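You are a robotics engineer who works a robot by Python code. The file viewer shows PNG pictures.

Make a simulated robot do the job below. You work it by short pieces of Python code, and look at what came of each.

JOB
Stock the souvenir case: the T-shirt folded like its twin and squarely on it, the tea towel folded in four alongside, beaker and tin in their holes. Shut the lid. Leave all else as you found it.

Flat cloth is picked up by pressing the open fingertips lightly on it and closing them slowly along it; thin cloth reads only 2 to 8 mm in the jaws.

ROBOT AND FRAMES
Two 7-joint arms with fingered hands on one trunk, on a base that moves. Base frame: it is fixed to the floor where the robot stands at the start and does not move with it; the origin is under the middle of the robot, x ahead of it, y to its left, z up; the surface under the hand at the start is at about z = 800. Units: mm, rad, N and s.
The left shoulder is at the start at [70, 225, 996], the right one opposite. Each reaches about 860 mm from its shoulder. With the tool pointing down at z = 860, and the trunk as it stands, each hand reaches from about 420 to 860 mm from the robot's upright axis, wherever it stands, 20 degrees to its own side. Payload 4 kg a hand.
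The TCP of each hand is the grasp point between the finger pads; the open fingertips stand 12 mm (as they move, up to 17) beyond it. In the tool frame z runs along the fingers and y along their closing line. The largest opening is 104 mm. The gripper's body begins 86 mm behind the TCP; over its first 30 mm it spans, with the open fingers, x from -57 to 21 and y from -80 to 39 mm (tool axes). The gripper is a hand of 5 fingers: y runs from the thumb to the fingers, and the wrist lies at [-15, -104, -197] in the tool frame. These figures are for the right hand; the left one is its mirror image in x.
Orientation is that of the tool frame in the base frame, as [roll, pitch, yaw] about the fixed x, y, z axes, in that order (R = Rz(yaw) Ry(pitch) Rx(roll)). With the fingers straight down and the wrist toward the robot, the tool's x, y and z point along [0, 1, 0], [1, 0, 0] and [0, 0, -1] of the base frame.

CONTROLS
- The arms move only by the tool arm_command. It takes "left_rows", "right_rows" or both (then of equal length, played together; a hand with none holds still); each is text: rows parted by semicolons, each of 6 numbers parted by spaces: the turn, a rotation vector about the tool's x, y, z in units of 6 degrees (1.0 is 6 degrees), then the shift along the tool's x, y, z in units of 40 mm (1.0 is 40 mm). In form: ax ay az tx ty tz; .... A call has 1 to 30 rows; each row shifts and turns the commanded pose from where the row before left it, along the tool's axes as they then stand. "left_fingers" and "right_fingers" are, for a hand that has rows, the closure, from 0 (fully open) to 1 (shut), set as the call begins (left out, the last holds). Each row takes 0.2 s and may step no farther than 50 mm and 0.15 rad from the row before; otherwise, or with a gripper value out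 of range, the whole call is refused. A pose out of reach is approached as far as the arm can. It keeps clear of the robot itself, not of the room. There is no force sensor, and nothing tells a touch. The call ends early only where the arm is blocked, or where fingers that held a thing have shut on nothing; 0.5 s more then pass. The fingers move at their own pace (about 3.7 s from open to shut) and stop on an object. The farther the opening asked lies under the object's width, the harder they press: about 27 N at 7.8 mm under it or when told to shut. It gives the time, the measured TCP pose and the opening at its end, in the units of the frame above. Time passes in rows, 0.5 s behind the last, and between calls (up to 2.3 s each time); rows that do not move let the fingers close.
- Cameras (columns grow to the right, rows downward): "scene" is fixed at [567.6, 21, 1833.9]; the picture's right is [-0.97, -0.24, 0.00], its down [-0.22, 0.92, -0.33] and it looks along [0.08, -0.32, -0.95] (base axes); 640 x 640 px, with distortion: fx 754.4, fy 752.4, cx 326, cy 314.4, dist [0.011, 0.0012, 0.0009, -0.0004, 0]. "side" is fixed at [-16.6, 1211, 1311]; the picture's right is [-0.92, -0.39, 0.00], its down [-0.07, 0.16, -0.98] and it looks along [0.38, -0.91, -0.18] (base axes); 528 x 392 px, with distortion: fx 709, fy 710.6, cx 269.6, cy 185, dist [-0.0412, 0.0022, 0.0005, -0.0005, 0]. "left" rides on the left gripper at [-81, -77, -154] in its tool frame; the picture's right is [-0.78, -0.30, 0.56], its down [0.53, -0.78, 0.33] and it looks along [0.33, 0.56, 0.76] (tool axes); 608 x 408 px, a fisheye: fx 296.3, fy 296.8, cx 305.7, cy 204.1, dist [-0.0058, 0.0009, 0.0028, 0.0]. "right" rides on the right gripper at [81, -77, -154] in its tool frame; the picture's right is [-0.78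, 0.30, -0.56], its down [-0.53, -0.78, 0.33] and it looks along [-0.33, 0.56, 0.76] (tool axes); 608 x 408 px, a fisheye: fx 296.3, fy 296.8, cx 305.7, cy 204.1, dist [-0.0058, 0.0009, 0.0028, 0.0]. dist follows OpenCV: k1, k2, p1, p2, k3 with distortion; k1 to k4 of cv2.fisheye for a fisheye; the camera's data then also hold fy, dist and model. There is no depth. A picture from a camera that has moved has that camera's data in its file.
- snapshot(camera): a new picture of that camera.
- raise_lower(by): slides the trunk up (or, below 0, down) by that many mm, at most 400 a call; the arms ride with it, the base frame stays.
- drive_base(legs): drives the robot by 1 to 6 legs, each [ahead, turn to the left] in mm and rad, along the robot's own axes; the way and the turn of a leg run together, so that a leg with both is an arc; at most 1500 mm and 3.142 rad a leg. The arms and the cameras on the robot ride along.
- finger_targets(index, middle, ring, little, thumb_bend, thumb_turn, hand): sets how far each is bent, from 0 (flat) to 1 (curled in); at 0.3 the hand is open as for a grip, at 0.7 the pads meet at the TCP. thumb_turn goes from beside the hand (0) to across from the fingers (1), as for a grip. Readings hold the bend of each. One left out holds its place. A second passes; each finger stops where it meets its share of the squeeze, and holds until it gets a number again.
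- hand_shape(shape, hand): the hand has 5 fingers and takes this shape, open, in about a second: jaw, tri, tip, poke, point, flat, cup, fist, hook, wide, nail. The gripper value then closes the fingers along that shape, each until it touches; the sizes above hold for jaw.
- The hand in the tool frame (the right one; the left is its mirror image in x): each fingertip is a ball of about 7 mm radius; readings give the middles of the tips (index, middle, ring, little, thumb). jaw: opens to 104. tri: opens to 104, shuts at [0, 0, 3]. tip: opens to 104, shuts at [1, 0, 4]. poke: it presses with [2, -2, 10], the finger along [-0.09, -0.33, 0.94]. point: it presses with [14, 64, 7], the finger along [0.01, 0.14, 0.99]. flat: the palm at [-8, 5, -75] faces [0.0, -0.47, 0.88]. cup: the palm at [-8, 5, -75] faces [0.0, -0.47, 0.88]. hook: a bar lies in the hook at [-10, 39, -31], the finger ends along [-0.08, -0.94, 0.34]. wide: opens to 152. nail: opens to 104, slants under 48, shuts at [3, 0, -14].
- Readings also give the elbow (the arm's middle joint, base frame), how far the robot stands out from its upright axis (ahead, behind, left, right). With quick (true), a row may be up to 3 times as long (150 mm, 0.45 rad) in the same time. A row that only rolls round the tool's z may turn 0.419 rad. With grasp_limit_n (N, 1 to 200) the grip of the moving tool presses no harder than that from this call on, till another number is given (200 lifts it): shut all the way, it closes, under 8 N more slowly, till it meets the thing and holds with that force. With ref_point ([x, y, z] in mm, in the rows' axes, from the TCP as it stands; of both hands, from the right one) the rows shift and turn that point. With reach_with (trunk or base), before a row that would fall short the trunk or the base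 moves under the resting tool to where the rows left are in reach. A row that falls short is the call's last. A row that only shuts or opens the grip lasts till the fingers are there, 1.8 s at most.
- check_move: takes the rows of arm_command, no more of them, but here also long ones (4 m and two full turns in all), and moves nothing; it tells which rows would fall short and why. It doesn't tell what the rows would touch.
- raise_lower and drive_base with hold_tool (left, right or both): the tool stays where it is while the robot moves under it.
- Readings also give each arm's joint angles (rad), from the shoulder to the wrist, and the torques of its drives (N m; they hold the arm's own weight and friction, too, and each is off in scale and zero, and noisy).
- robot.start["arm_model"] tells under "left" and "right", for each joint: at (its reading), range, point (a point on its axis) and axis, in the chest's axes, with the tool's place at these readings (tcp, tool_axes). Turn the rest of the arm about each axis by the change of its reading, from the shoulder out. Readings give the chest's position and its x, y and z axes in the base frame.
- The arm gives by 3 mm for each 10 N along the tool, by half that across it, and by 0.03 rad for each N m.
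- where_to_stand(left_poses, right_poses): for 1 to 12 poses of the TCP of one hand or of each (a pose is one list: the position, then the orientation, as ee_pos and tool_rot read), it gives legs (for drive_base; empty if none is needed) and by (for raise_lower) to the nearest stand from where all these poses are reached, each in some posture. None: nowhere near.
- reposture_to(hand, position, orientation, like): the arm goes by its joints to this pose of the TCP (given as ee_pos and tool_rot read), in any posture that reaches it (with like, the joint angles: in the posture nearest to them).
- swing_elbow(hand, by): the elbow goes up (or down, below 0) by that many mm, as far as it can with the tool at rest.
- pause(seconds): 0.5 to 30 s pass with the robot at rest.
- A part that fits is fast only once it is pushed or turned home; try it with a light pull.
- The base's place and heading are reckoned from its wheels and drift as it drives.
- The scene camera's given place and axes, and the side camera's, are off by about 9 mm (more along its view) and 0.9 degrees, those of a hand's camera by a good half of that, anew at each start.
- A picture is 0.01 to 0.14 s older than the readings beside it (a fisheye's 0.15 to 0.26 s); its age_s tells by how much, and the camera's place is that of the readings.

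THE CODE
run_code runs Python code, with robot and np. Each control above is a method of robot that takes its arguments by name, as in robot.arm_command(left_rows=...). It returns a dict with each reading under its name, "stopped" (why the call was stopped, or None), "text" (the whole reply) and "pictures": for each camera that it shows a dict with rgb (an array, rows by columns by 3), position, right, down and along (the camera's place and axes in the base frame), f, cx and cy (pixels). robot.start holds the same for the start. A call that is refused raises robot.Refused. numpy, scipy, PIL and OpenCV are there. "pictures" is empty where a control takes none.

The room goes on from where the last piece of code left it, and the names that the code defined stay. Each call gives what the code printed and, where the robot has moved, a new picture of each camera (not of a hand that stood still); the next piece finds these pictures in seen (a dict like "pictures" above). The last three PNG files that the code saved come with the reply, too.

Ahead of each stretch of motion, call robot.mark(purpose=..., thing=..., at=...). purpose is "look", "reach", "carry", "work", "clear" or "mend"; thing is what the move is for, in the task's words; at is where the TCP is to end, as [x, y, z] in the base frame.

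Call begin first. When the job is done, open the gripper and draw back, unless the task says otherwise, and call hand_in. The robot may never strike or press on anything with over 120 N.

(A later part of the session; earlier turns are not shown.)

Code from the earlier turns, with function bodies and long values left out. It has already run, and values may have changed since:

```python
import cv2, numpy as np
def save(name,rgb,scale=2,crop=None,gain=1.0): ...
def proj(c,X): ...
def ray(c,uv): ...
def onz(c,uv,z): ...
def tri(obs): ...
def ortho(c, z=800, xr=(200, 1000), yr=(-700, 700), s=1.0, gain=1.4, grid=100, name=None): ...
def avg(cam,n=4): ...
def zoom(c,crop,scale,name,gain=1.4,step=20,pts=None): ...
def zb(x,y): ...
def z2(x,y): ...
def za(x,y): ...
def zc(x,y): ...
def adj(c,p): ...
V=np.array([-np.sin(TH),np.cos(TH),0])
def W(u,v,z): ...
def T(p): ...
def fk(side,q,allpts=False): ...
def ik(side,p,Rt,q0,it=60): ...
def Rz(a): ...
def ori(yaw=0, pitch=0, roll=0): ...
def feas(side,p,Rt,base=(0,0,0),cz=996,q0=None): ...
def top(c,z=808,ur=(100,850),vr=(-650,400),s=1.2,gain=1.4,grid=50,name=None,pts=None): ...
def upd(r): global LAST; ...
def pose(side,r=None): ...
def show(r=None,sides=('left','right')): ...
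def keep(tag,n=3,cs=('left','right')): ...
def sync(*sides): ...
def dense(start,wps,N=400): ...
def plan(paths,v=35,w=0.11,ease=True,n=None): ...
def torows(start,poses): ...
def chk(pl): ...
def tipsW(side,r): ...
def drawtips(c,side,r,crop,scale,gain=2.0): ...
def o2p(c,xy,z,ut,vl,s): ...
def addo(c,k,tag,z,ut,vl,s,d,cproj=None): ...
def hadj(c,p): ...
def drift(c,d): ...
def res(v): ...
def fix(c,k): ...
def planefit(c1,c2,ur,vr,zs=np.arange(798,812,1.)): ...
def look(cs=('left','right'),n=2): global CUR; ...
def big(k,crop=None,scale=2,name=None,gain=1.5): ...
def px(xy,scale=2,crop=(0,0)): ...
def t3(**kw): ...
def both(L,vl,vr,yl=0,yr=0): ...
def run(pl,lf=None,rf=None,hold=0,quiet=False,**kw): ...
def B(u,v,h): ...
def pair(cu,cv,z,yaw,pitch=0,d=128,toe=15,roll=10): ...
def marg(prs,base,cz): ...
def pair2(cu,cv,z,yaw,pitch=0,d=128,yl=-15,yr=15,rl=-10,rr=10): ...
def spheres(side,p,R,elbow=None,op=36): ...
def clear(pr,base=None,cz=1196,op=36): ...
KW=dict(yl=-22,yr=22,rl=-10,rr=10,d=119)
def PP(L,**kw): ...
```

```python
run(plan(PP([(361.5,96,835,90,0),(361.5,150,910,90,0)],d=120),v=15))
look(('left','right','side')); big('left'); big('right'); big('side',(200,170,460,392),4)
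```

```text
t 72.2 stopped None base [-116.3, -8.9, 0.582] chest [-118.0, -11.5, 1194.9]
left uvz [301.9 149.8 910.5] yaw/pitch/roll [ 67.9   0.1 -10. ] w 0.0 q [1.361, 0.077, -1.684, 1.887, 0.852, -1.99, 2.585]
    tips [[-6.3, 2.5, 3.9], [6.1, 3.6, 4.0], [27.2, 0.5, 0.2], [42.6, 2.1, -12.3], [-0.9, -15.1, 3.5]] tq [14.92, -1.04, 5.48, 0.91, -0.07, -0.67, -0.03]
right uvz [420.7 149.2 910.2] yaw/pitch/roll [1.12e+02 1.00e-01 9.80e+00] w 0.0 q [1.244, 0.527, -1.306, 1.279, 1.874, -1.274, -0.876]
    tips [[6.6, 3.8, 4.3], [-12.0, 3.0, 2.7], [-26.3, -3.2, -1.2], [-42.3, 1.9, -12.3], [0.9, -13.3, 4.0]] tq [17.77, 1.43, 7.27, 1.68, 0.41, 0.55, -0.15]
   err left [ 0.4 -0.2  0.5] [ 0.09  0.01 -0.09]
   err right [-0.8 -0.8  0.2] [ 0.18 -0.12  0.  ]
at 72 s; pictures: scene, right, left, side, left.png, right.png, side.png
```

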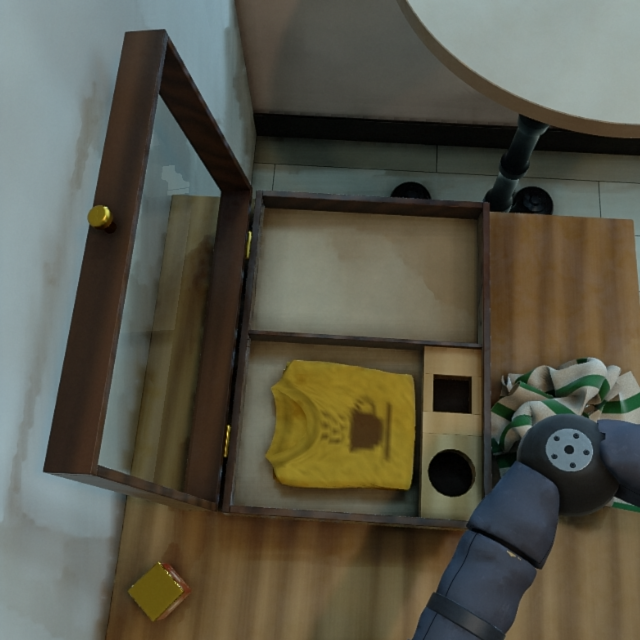

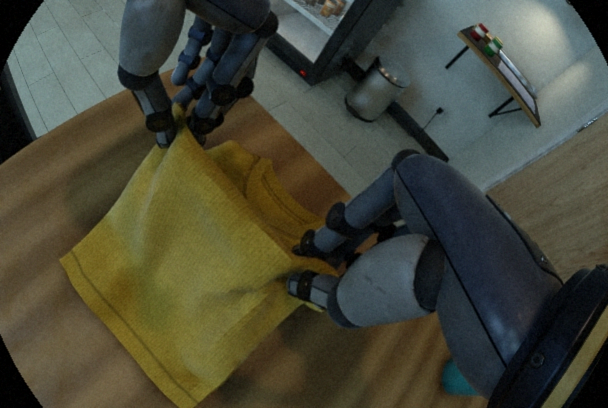

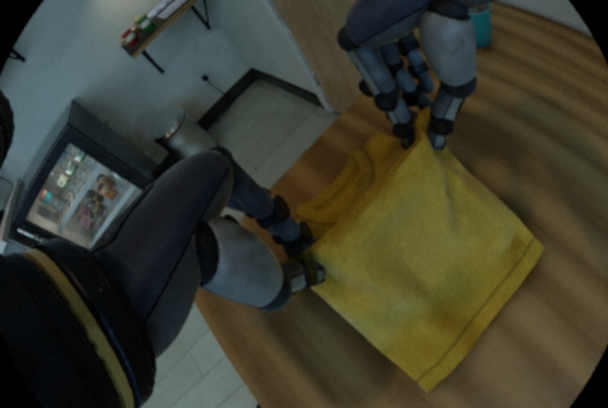

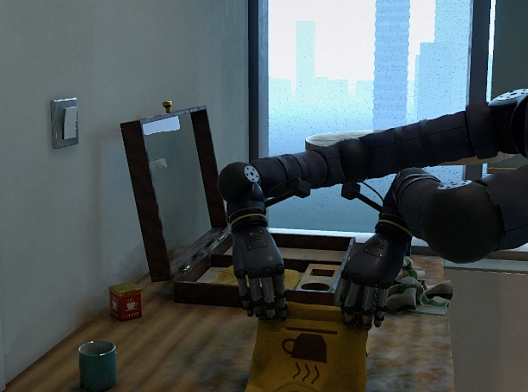

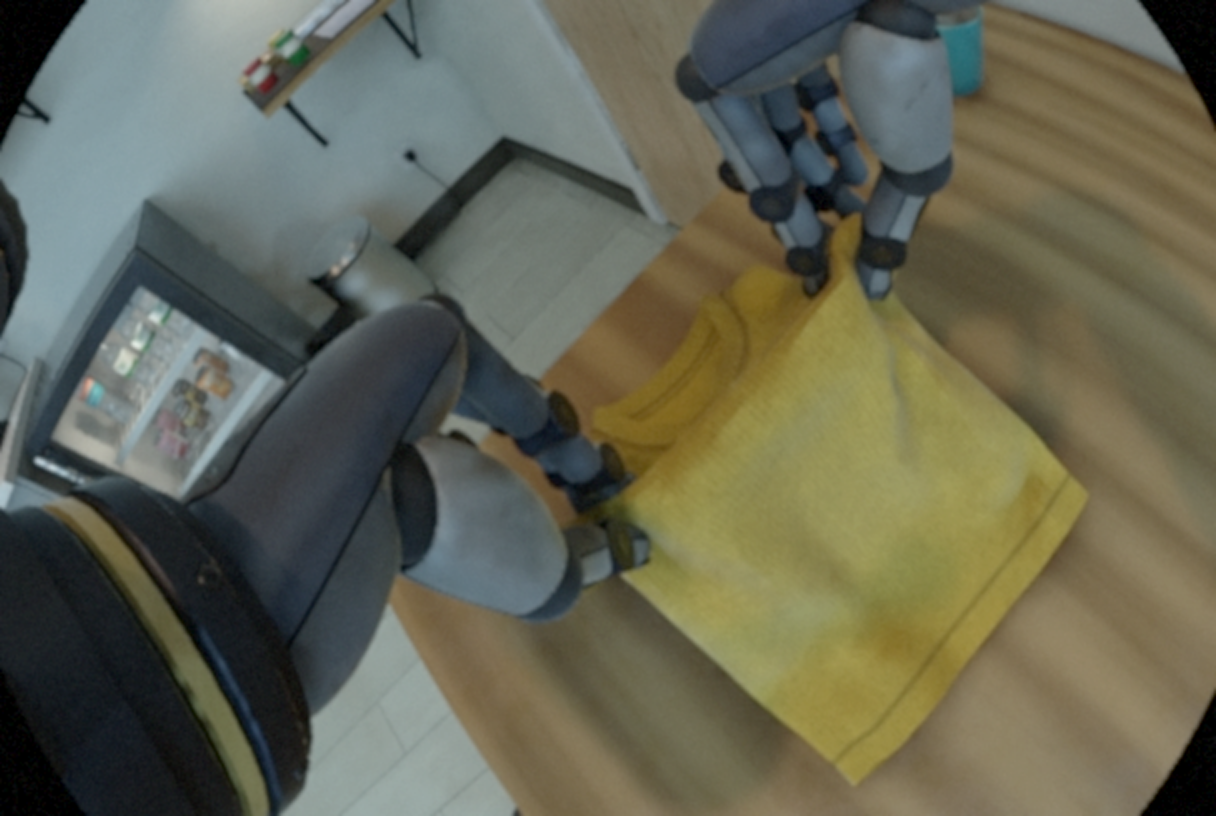

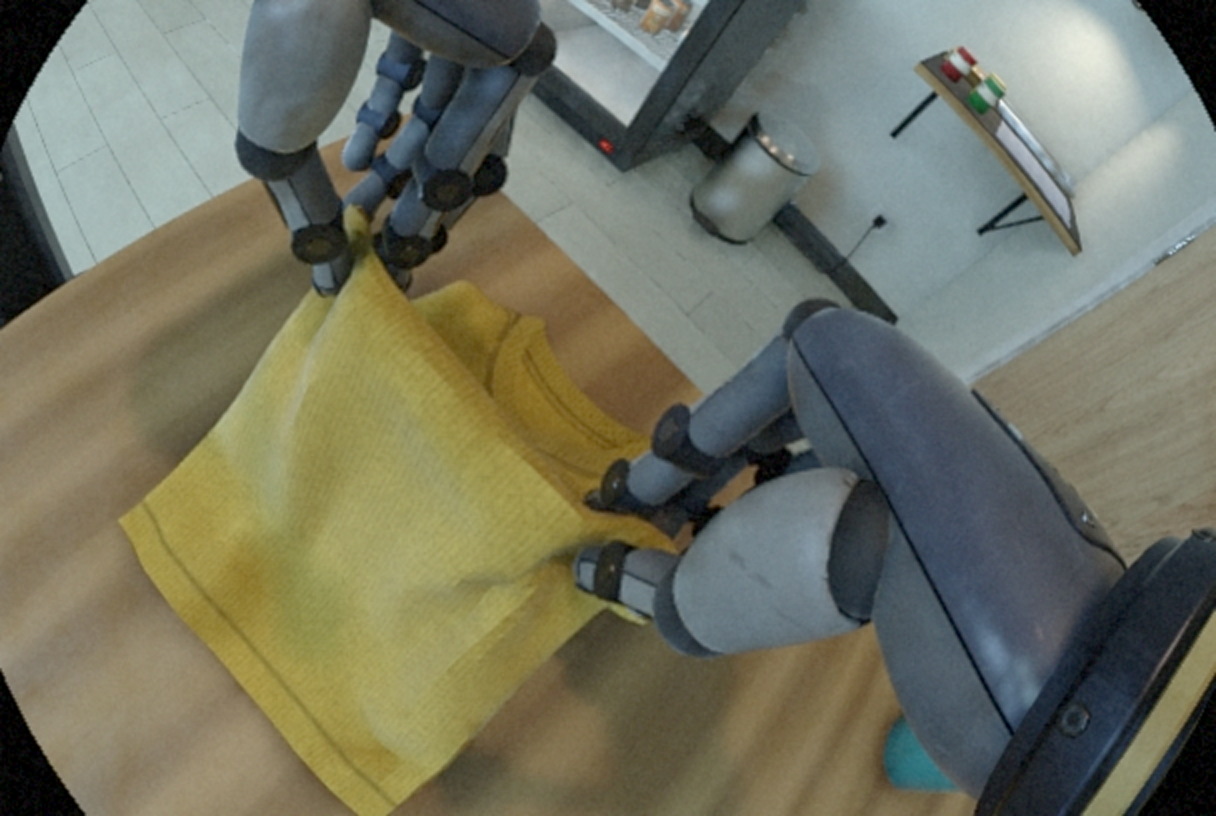

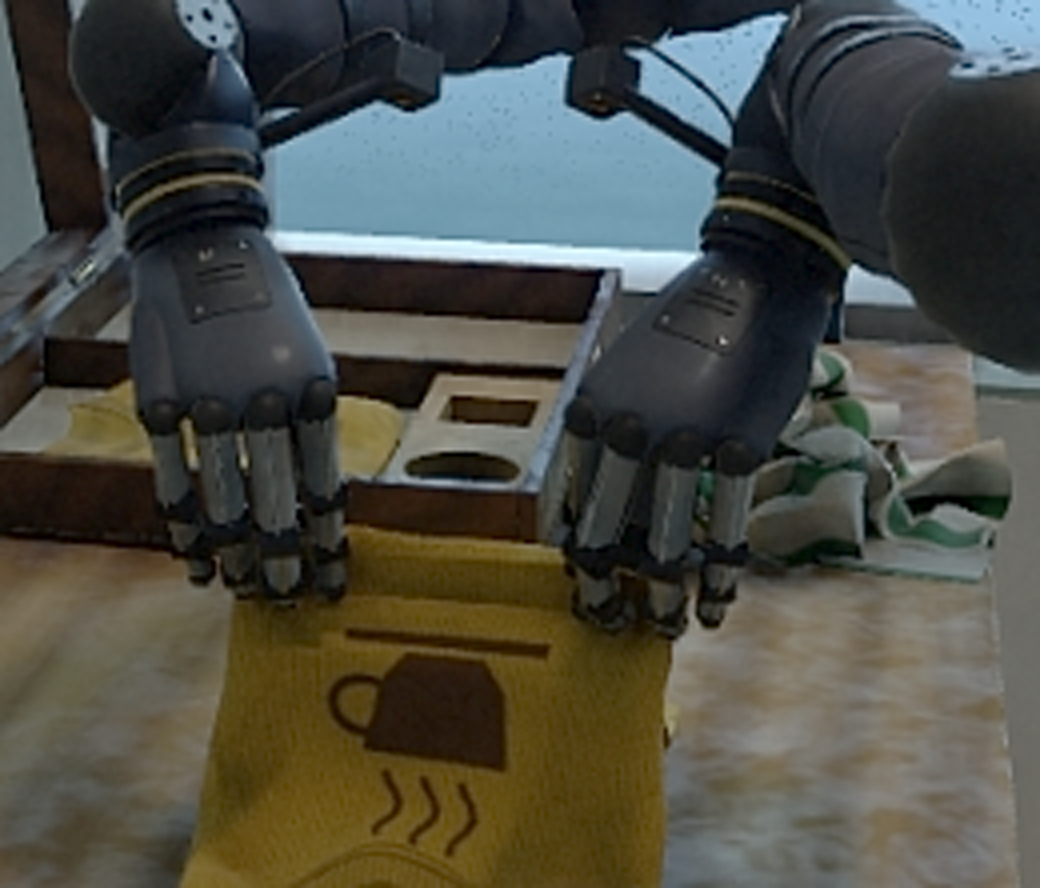

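```python
run(plan(PP([(361.5,180,975,90,0),(365,175,1040,86,0)],d=120),v=18))
look(('left','right','side')); big('left'); big('right'); big('side',(200,120,460,392),4)
```

```text
t 74.9 stopped None base [-116.3, -8.9, 0.582] chest [-118.0, -11.2, 1195.6]
left uvz [ 305.3  179.  1040.1] yaw/pitch/roll [63.9 -0.  -9.8] w 0.0 q [1.892, 0.169, -1.74, 1.984, 1.311, -1.777, 2.539]
    tips [[-6.3, 2.5, 3.9], [6.1, 3.6, 4.0], [27.2, 0.5, 0.2], [42.6, 2.1, -12.3], [-0.9, -15.1, 3.5]] tq [14.44, 0.44, 5.26, -2.1, -0.37, -0.55, 0.05]
right uvz [ 424.4  170.1 1040.7] yaw/pitch/roll [108.    0.2   9.9] w 0.0 q [1.464, 0.497, -1.267, 1.288, 1.946, -1.386, -0.663]
    tips [[6.6, 3.8, 4.3], [-12.0, 3.0, 2.7], [-26.3, -3.2, -1.2], [-42.3, 1.9, -12.3], [0.9, -13.3, 4.0]] tq [17.77, 0.32, 7.13, 0.23, 0.26, 0.71, -0.17]
   err left [ 0.2 -0.2  0.1] [ 0.03  0.2  -0.12]
   err right [-0.4 -0.7  0.7] [0.22 0.02 0.03]
at 76 s; pictures: scene, right, left, side, left.png, right.png, side.png
```

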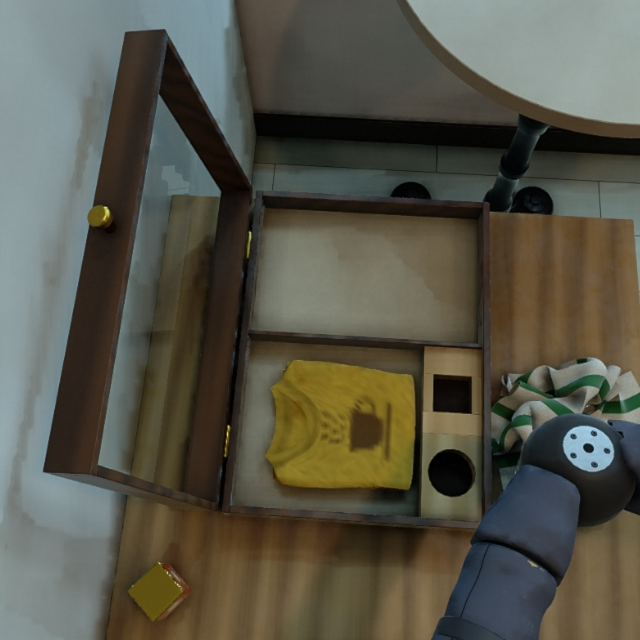

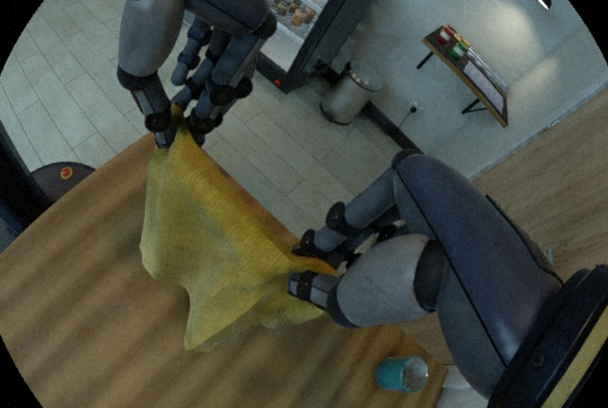

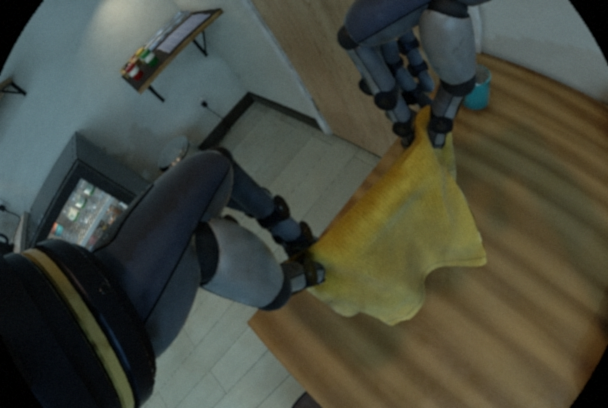

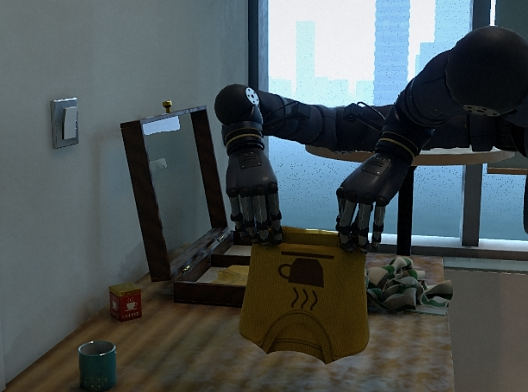

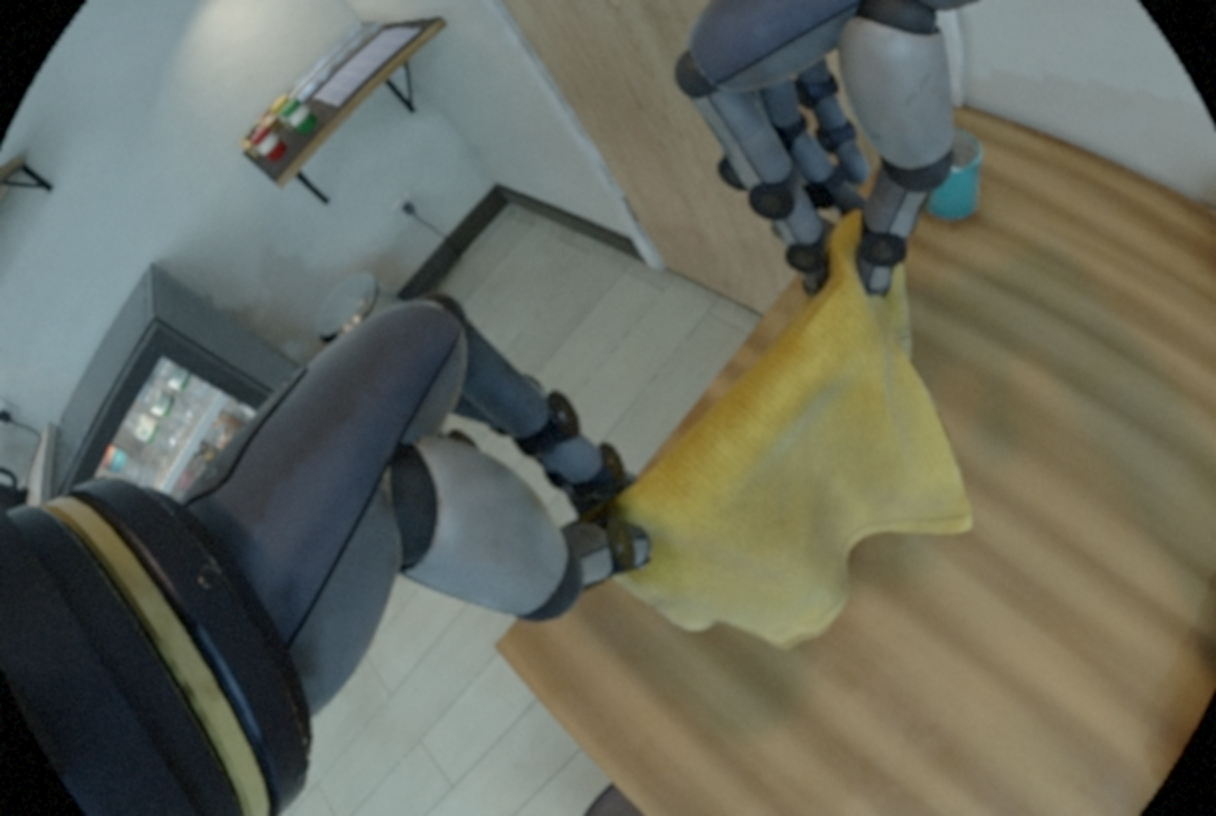

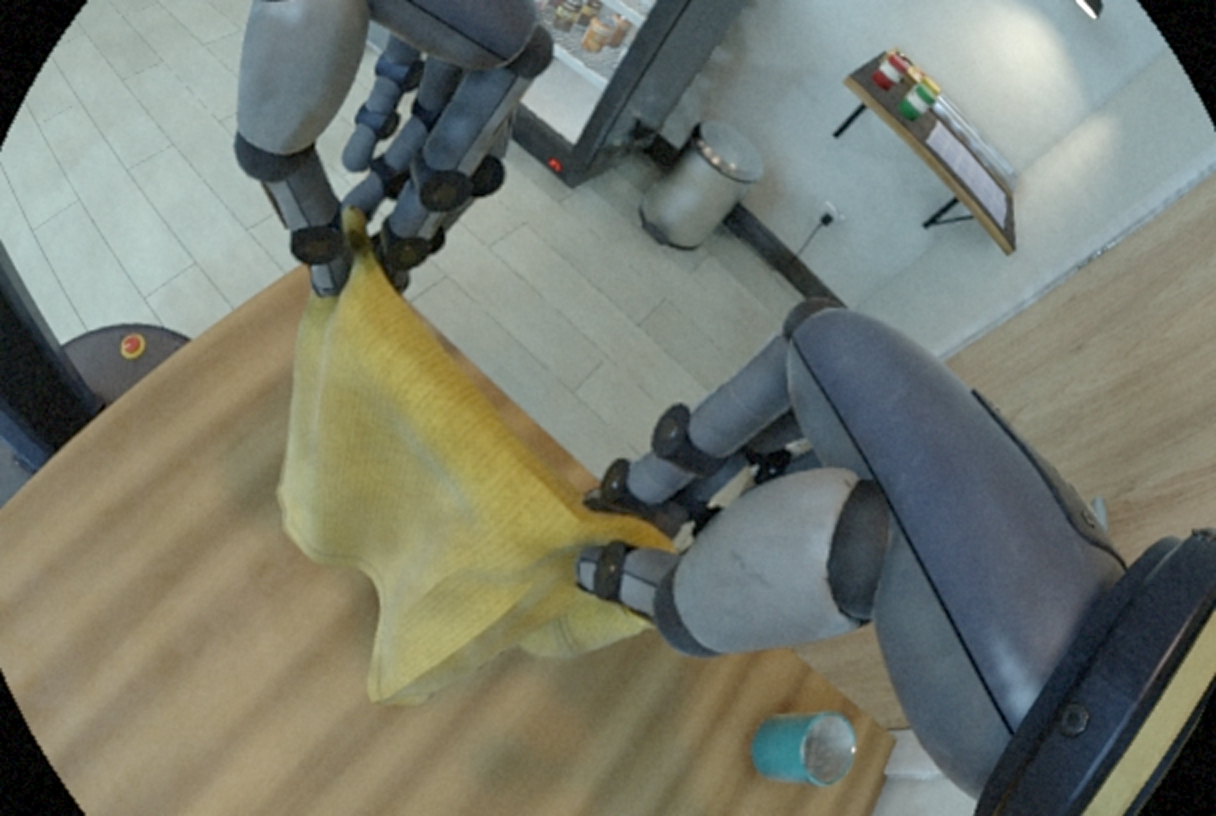

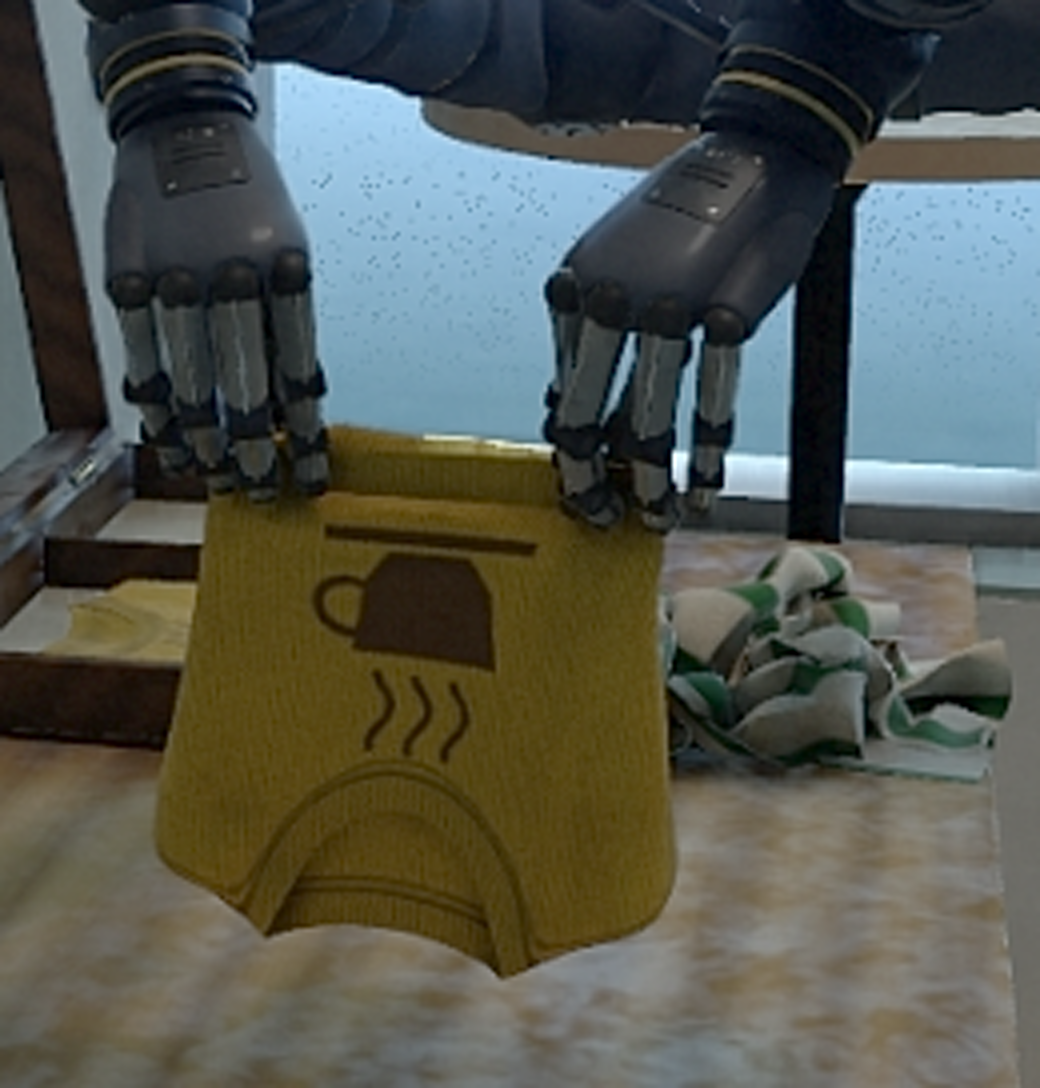

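```python
sc=(200,120)
print('hem far corner',t3(left=px((970,528)),right=px((375,698))))
print('hem left bulge',t3(left=px((787,647)),right=px((281,505))))
print('hem notch',t3(left=px((855,545)),right=px((365,570))))
for n,p in dict(colL=(512,978),colR=(266,937),shL=(672,905),shR=(158,845),saucerL=(536,548),saucerR=(326,530)).items():
    r_=ray(CUR['side'],px(p,4,sc)); o=CUR['side']['position']
    for v_ in (190,205):
        t=(v_-o@V)/(r_@V); print(n,T(o+t*r_).round(0),end=' ')
    print()
zoom(CUR['left'],(290,100,500,340),5,'a.png',gain=1.1); zoom(CUR['right'],(120,110,350,370),5,'b.png',gain=1.1)
```

```text
hem far corner (array([411.,  85., 889.]), [1.7, 1.7])
hem left bulge (array([301., 127., 861.]), [1.2, 1.2])
hem notch (array([365., 129., 903.]), [0.7, 0.7])
colL [333. 190. 852.] colL [331. 205. 859.] 
colR [428. 190. 860.] colR [425. 205. 867.] 
shL [273. 190. 887.] shL [272. 205. 893.] 
shR [471. 190. 894.] shR [467. 205. 900.] 
saucerL [ 326.  190. 1021.] saucerL [ 324.  205. 1026.] 
saucerR [ 405.  190. 1024.] saucerR [ 402.  205. 1028.]
at 76 s; pictures: a.png, b.png
```

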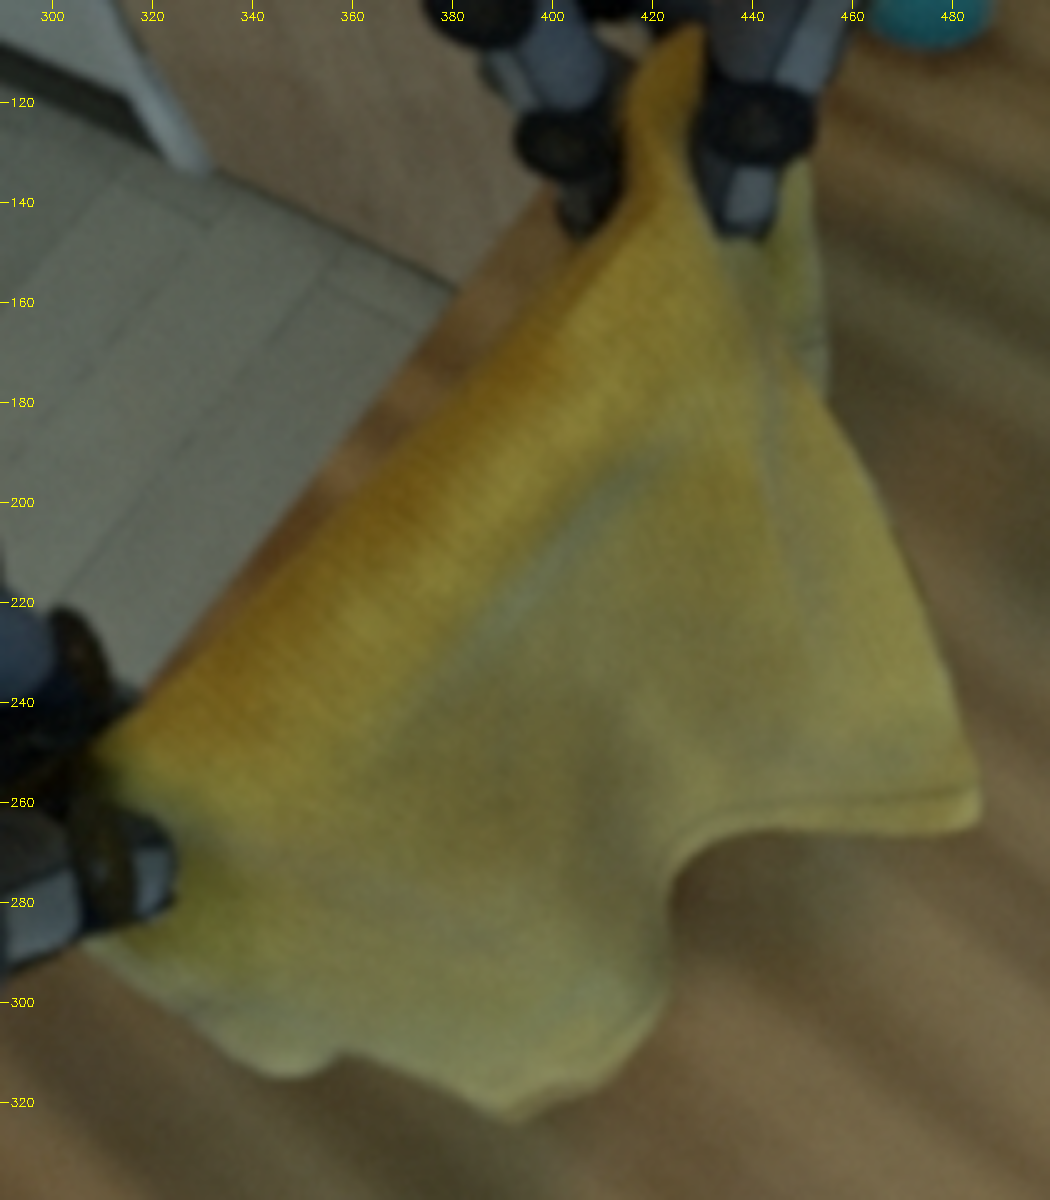

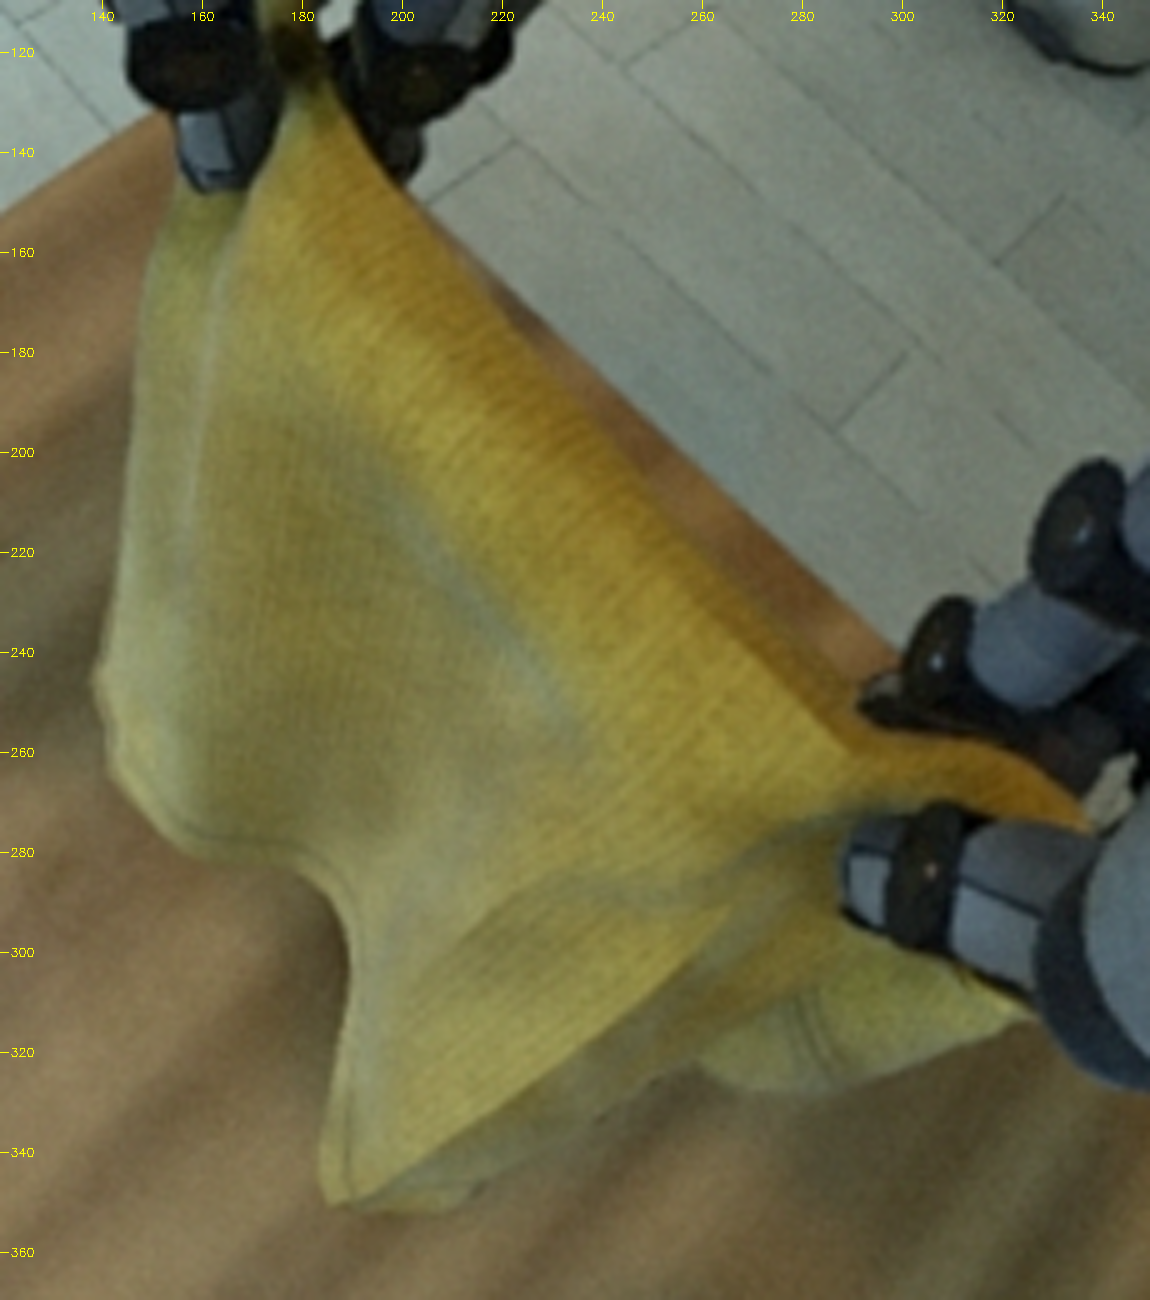

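```python
K2=dict(yl=-22,yr=22,rl=-10,rr=10,d=120)
lay=[pair2(630,50,1000,0,5,**K2),pair2(520,50,945,0,15,**K2),pair2(380,50,840,0,35,**K2)]
re=[pair2(530,50,822,0,0,**K2),pair2(420,50,1040,0,0,**K2)]
pla=[pair2(465,-279,1040,0,0,**K2),pair2(630,-279,855,0,-15,**K2)]
for b in ((-118,11,0),(-70,11,0),(-70,11,-8),(-50,11,-15),(-20,11,-15),(-70,11,-25)):
    print(b,marg(lay,B(*b),1196).round(2),marg(re,B(*b),1196).round(2),marg(pla,B(*b),1196).round(2))
```

```text
(-118, 11, 0) [0.8  0.62 0.81 0.88 0.42 0.48] [0.75 0.78 0.57 0.63] [ 0.21  0.91 -2.24 -0.81]
(-70, 11, 0) [0.89 0.77 0.62 0.68 0.3  0.37] [0.74 0.87 0.38 0.45] [ 0.26  0.76 -1.71 -0.18]
(-70, 11, -8) [0.87 0.52 0.5  0.8  0.23 0.45] [0.74 0.66 0.27 0.58] [ 0.45  0.87 -0.91 -0.54]
(-50, 11, -15) [0.84 0.37 0.33 0.66 0.14 0.48] [0.67 0.52 0.11 0.61] [ 0.61  0.9  -0.04 -0.66]
(-20, 11, -15) [0.71 0.45 0.23 0.7  0.09 0.4 ] [0.56 0.58 0.01 0.5 ] [ 0.6   0.78  0.37 -0.27]
(-70, 11, -25) [  0.79 -16.27   0.28 -14.1    0.12 -12.08] [0.62 0.2  0.06 0.47] [ 0.75  0.89  0.59 -1.41]
at 76 s; pictures: none, as the robot has not moved
```

```python
for b in ((-20,11,-10),(-10,0,-15),(-10,0,-20)):
  for cz in (1196,1100,1030): print(b,cz,marg(pla,B(*b),cz).round(2))
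robot.mark(purpose='work',thing='T-shirt, folded in half',at=list(W(380,110,840)))
upd(robot.drive_base(legs=[[0,np.radians(-22.4)]])); sync(); show()
KW=dict(K2)
pl=plan(PP([(500,15,1035,32,0),(635,50,1005,0,5)]),v=25,w=0.09)
c=chk(pl); print(len(pl['left']),c,[clear({s_:pl[s_][i] for s_ in pl})[0] for i in range(0,len(pl['left']),3)],[round(np.linalg.norm(a[0]-b[0]),1) for a,b in zip(pl['left'],pl['right'])])
```

```text
(-20, 11, -10) 1196 [0.49 0.71 0.08 0.12]
(-20, 11, -10) 1100 [0.49 0.73 0.24 0.49]
(-20, 11, -10) 1030 [0.47 0.6  0.24 0.5 ]
(-10, 0, -15) 1196 [ 0.63  0.72  0.45 -0.16]
(-10, 0, -15) 1100 [0.63 0.74 0.5  0.38]
(-10, 0, -15) 1030 [0.61 0.63 0.51 0.39]
(-10, 0, -20) 1196 [ 0.64  0.8   0.62 -0.36]
(-10, 0, -20) 1100 [ 0.67  0.75  0.67 -0.17]
(-10, 0, -20) 1030 [ 0.62  0.64  0.67 -0.18]
t 78.1 stopped None base [-120.1, -12.5, 0.185] chest [-118.0, -12.1, 1195.7]
left uvz [3.3750e+02 9.0000e-01 1.0398e+03] yaw/pitch/roll [41.1  0.1 -9.9] w 0.0 q [1.89, 0.169, -1.74, 1.984, 1.309, -1.778, 2.541]
    tips [[-6.3, 2.5, 3.9], [6.2, 3.2, 3.8], [27.2, 0.5, 0.2], [42.6, 2.1, -12.3], [-2.2, -14.3, 3.0]] tq [14.92, 1.11, 5.32, -1.69, -0.25, -0.65, 0.03]
right uvz [ 443.7  -53.4 1040. ] yaw/pitch/roll [84.8 -0.   9.9] w 0.0 q [1.463, 0.499, -1.269, 1.292, 1.943, -1.382, -0.654]
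    tips [[6.6, 3.8, 4.3], [-11.3, 4.7, 3.2], [-26.3, -3.2, -1.2], [-42.3, 1.9, -12.3], [0.4, -12.8, 3.7]] tq [17.87, 0.25, 7.26, 0.48, 0.32, 0.73, -0.15]
16 every row is in reach
left fingertips at the last pose, as now bent (base frame): [[606.0, 218.0, 1002.0], [608.0, 229.0, 1000.0], [610.0, 251.0, 1001.0], [614.0, 268.0, 1011.0], [590.0, 225.0, 1001.0]]
right fingertips at the last pose, as now bent (base frame): [[625.0, 115.0, 1003.0], [637.0, 100.0, 1001.0], [638.0, 84.0, 1002.0], [651.0, 71.0, 1011.0], [615.0, 101.0, 1000.0]] [24, 24, 25, 26, 26, 25] [np.float64(119.0), np.float64(118.7), np.float64(118.7), np.float64(118.9), np.float64(119.3), np.float64(119.7), np.float64(119.9), np.float64(120.0), np.float64(120.1), np.float64(120.2), np.float64(120.3), np.float64(120.3), np.float64(120.3), np.float64(120.2), np.float64(120.1), np.float64(120.0)]
at 78 s; pictures: scene, right, left, side
```

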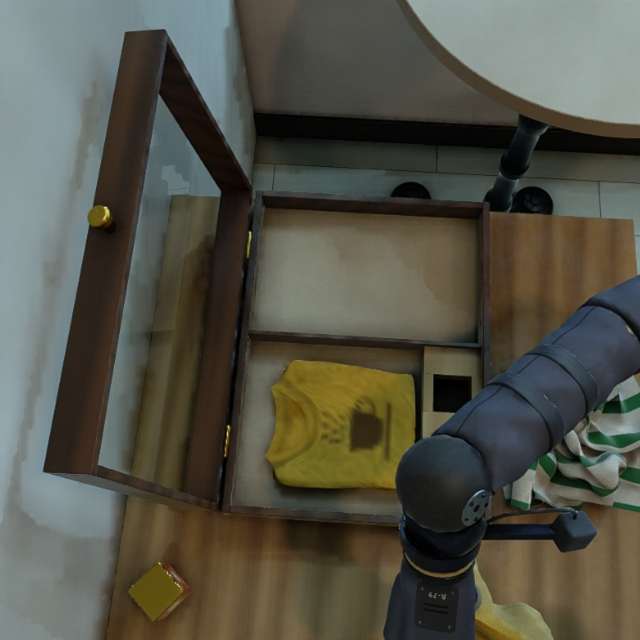

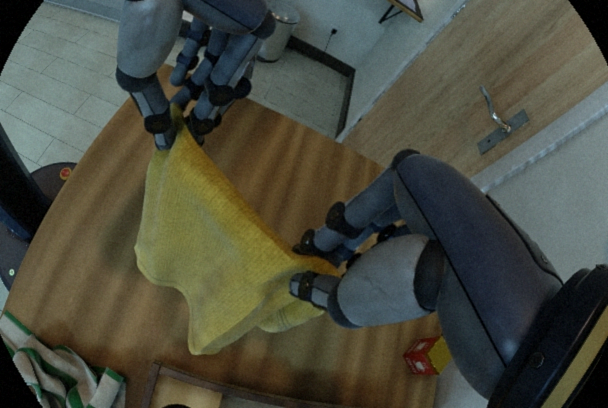

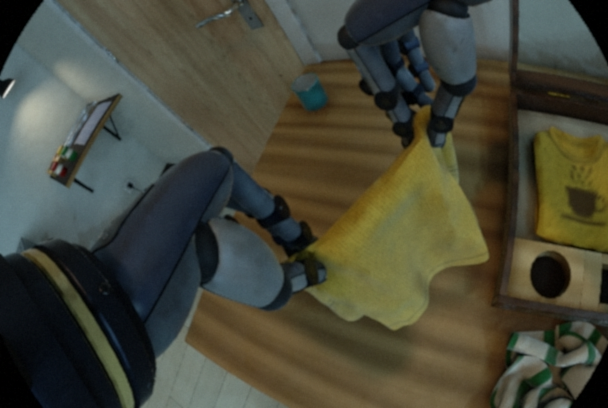

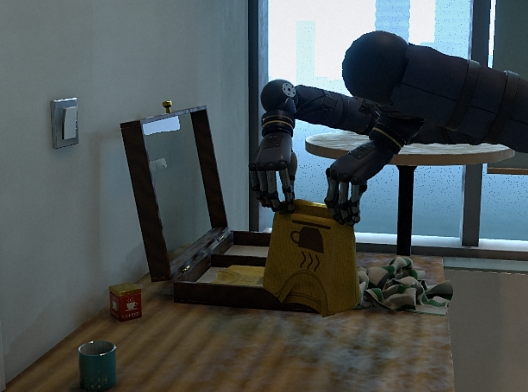

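```python
run(pl)
look(('left','right','side')); big('left'); big('right'); big('side',(100,130,360,392),4)
```

```text
t 84.7 stopped None base [-120.1, -12.5, 0.185] chest [-118.3, -11.5, 1195.2]
left uvz [ 634.5  110.4 1005. ] yaw/pitch/roll [-22.1   4.7  -8. ] w 0.0 q [1.6, 0.384, -1.662, 0.939, 1.639, -0.782, 0.209]
    tips [[-7.2, 4.7, 5.7], [7.4, 3.3, 3.8], [27.2, 0.5, 0.2], [42.6, 2.1, -12.3], [-5.3, -14.1, 3.1]] tq [21.79, 1.4, 4.66, -1.12, -0.34, 0.81, 0.09]
right uvz [ 635.1   -9.3 1004.9] yaw/pitch/roll [22.3  4.8  8.2] w 0.0 q [1.522, 0.202, -1.478, 0.838, 1.414, -0.862, 0.309]
    tips [[6.6, 3.8, 4.3], [-11.4, 6.5, 4.2], [-26.3, -3.2, -1.2], [-42.3, 1.9, -12.3], [-2.7, -11.5, 3.1]] tq [20.39, 0.07, 5.9, 0.11, -0.14, 0.81, -0.17]
   err left [-0.5  0.4  0. ] [ 0.12 -0.08 -0.01]
   err right [ 0.1  0.7 -0.1] [ 0.17 -0.08  0.21]
at 86 s; pictures: scene, right, left, side, left.png, right.png, side.png
```

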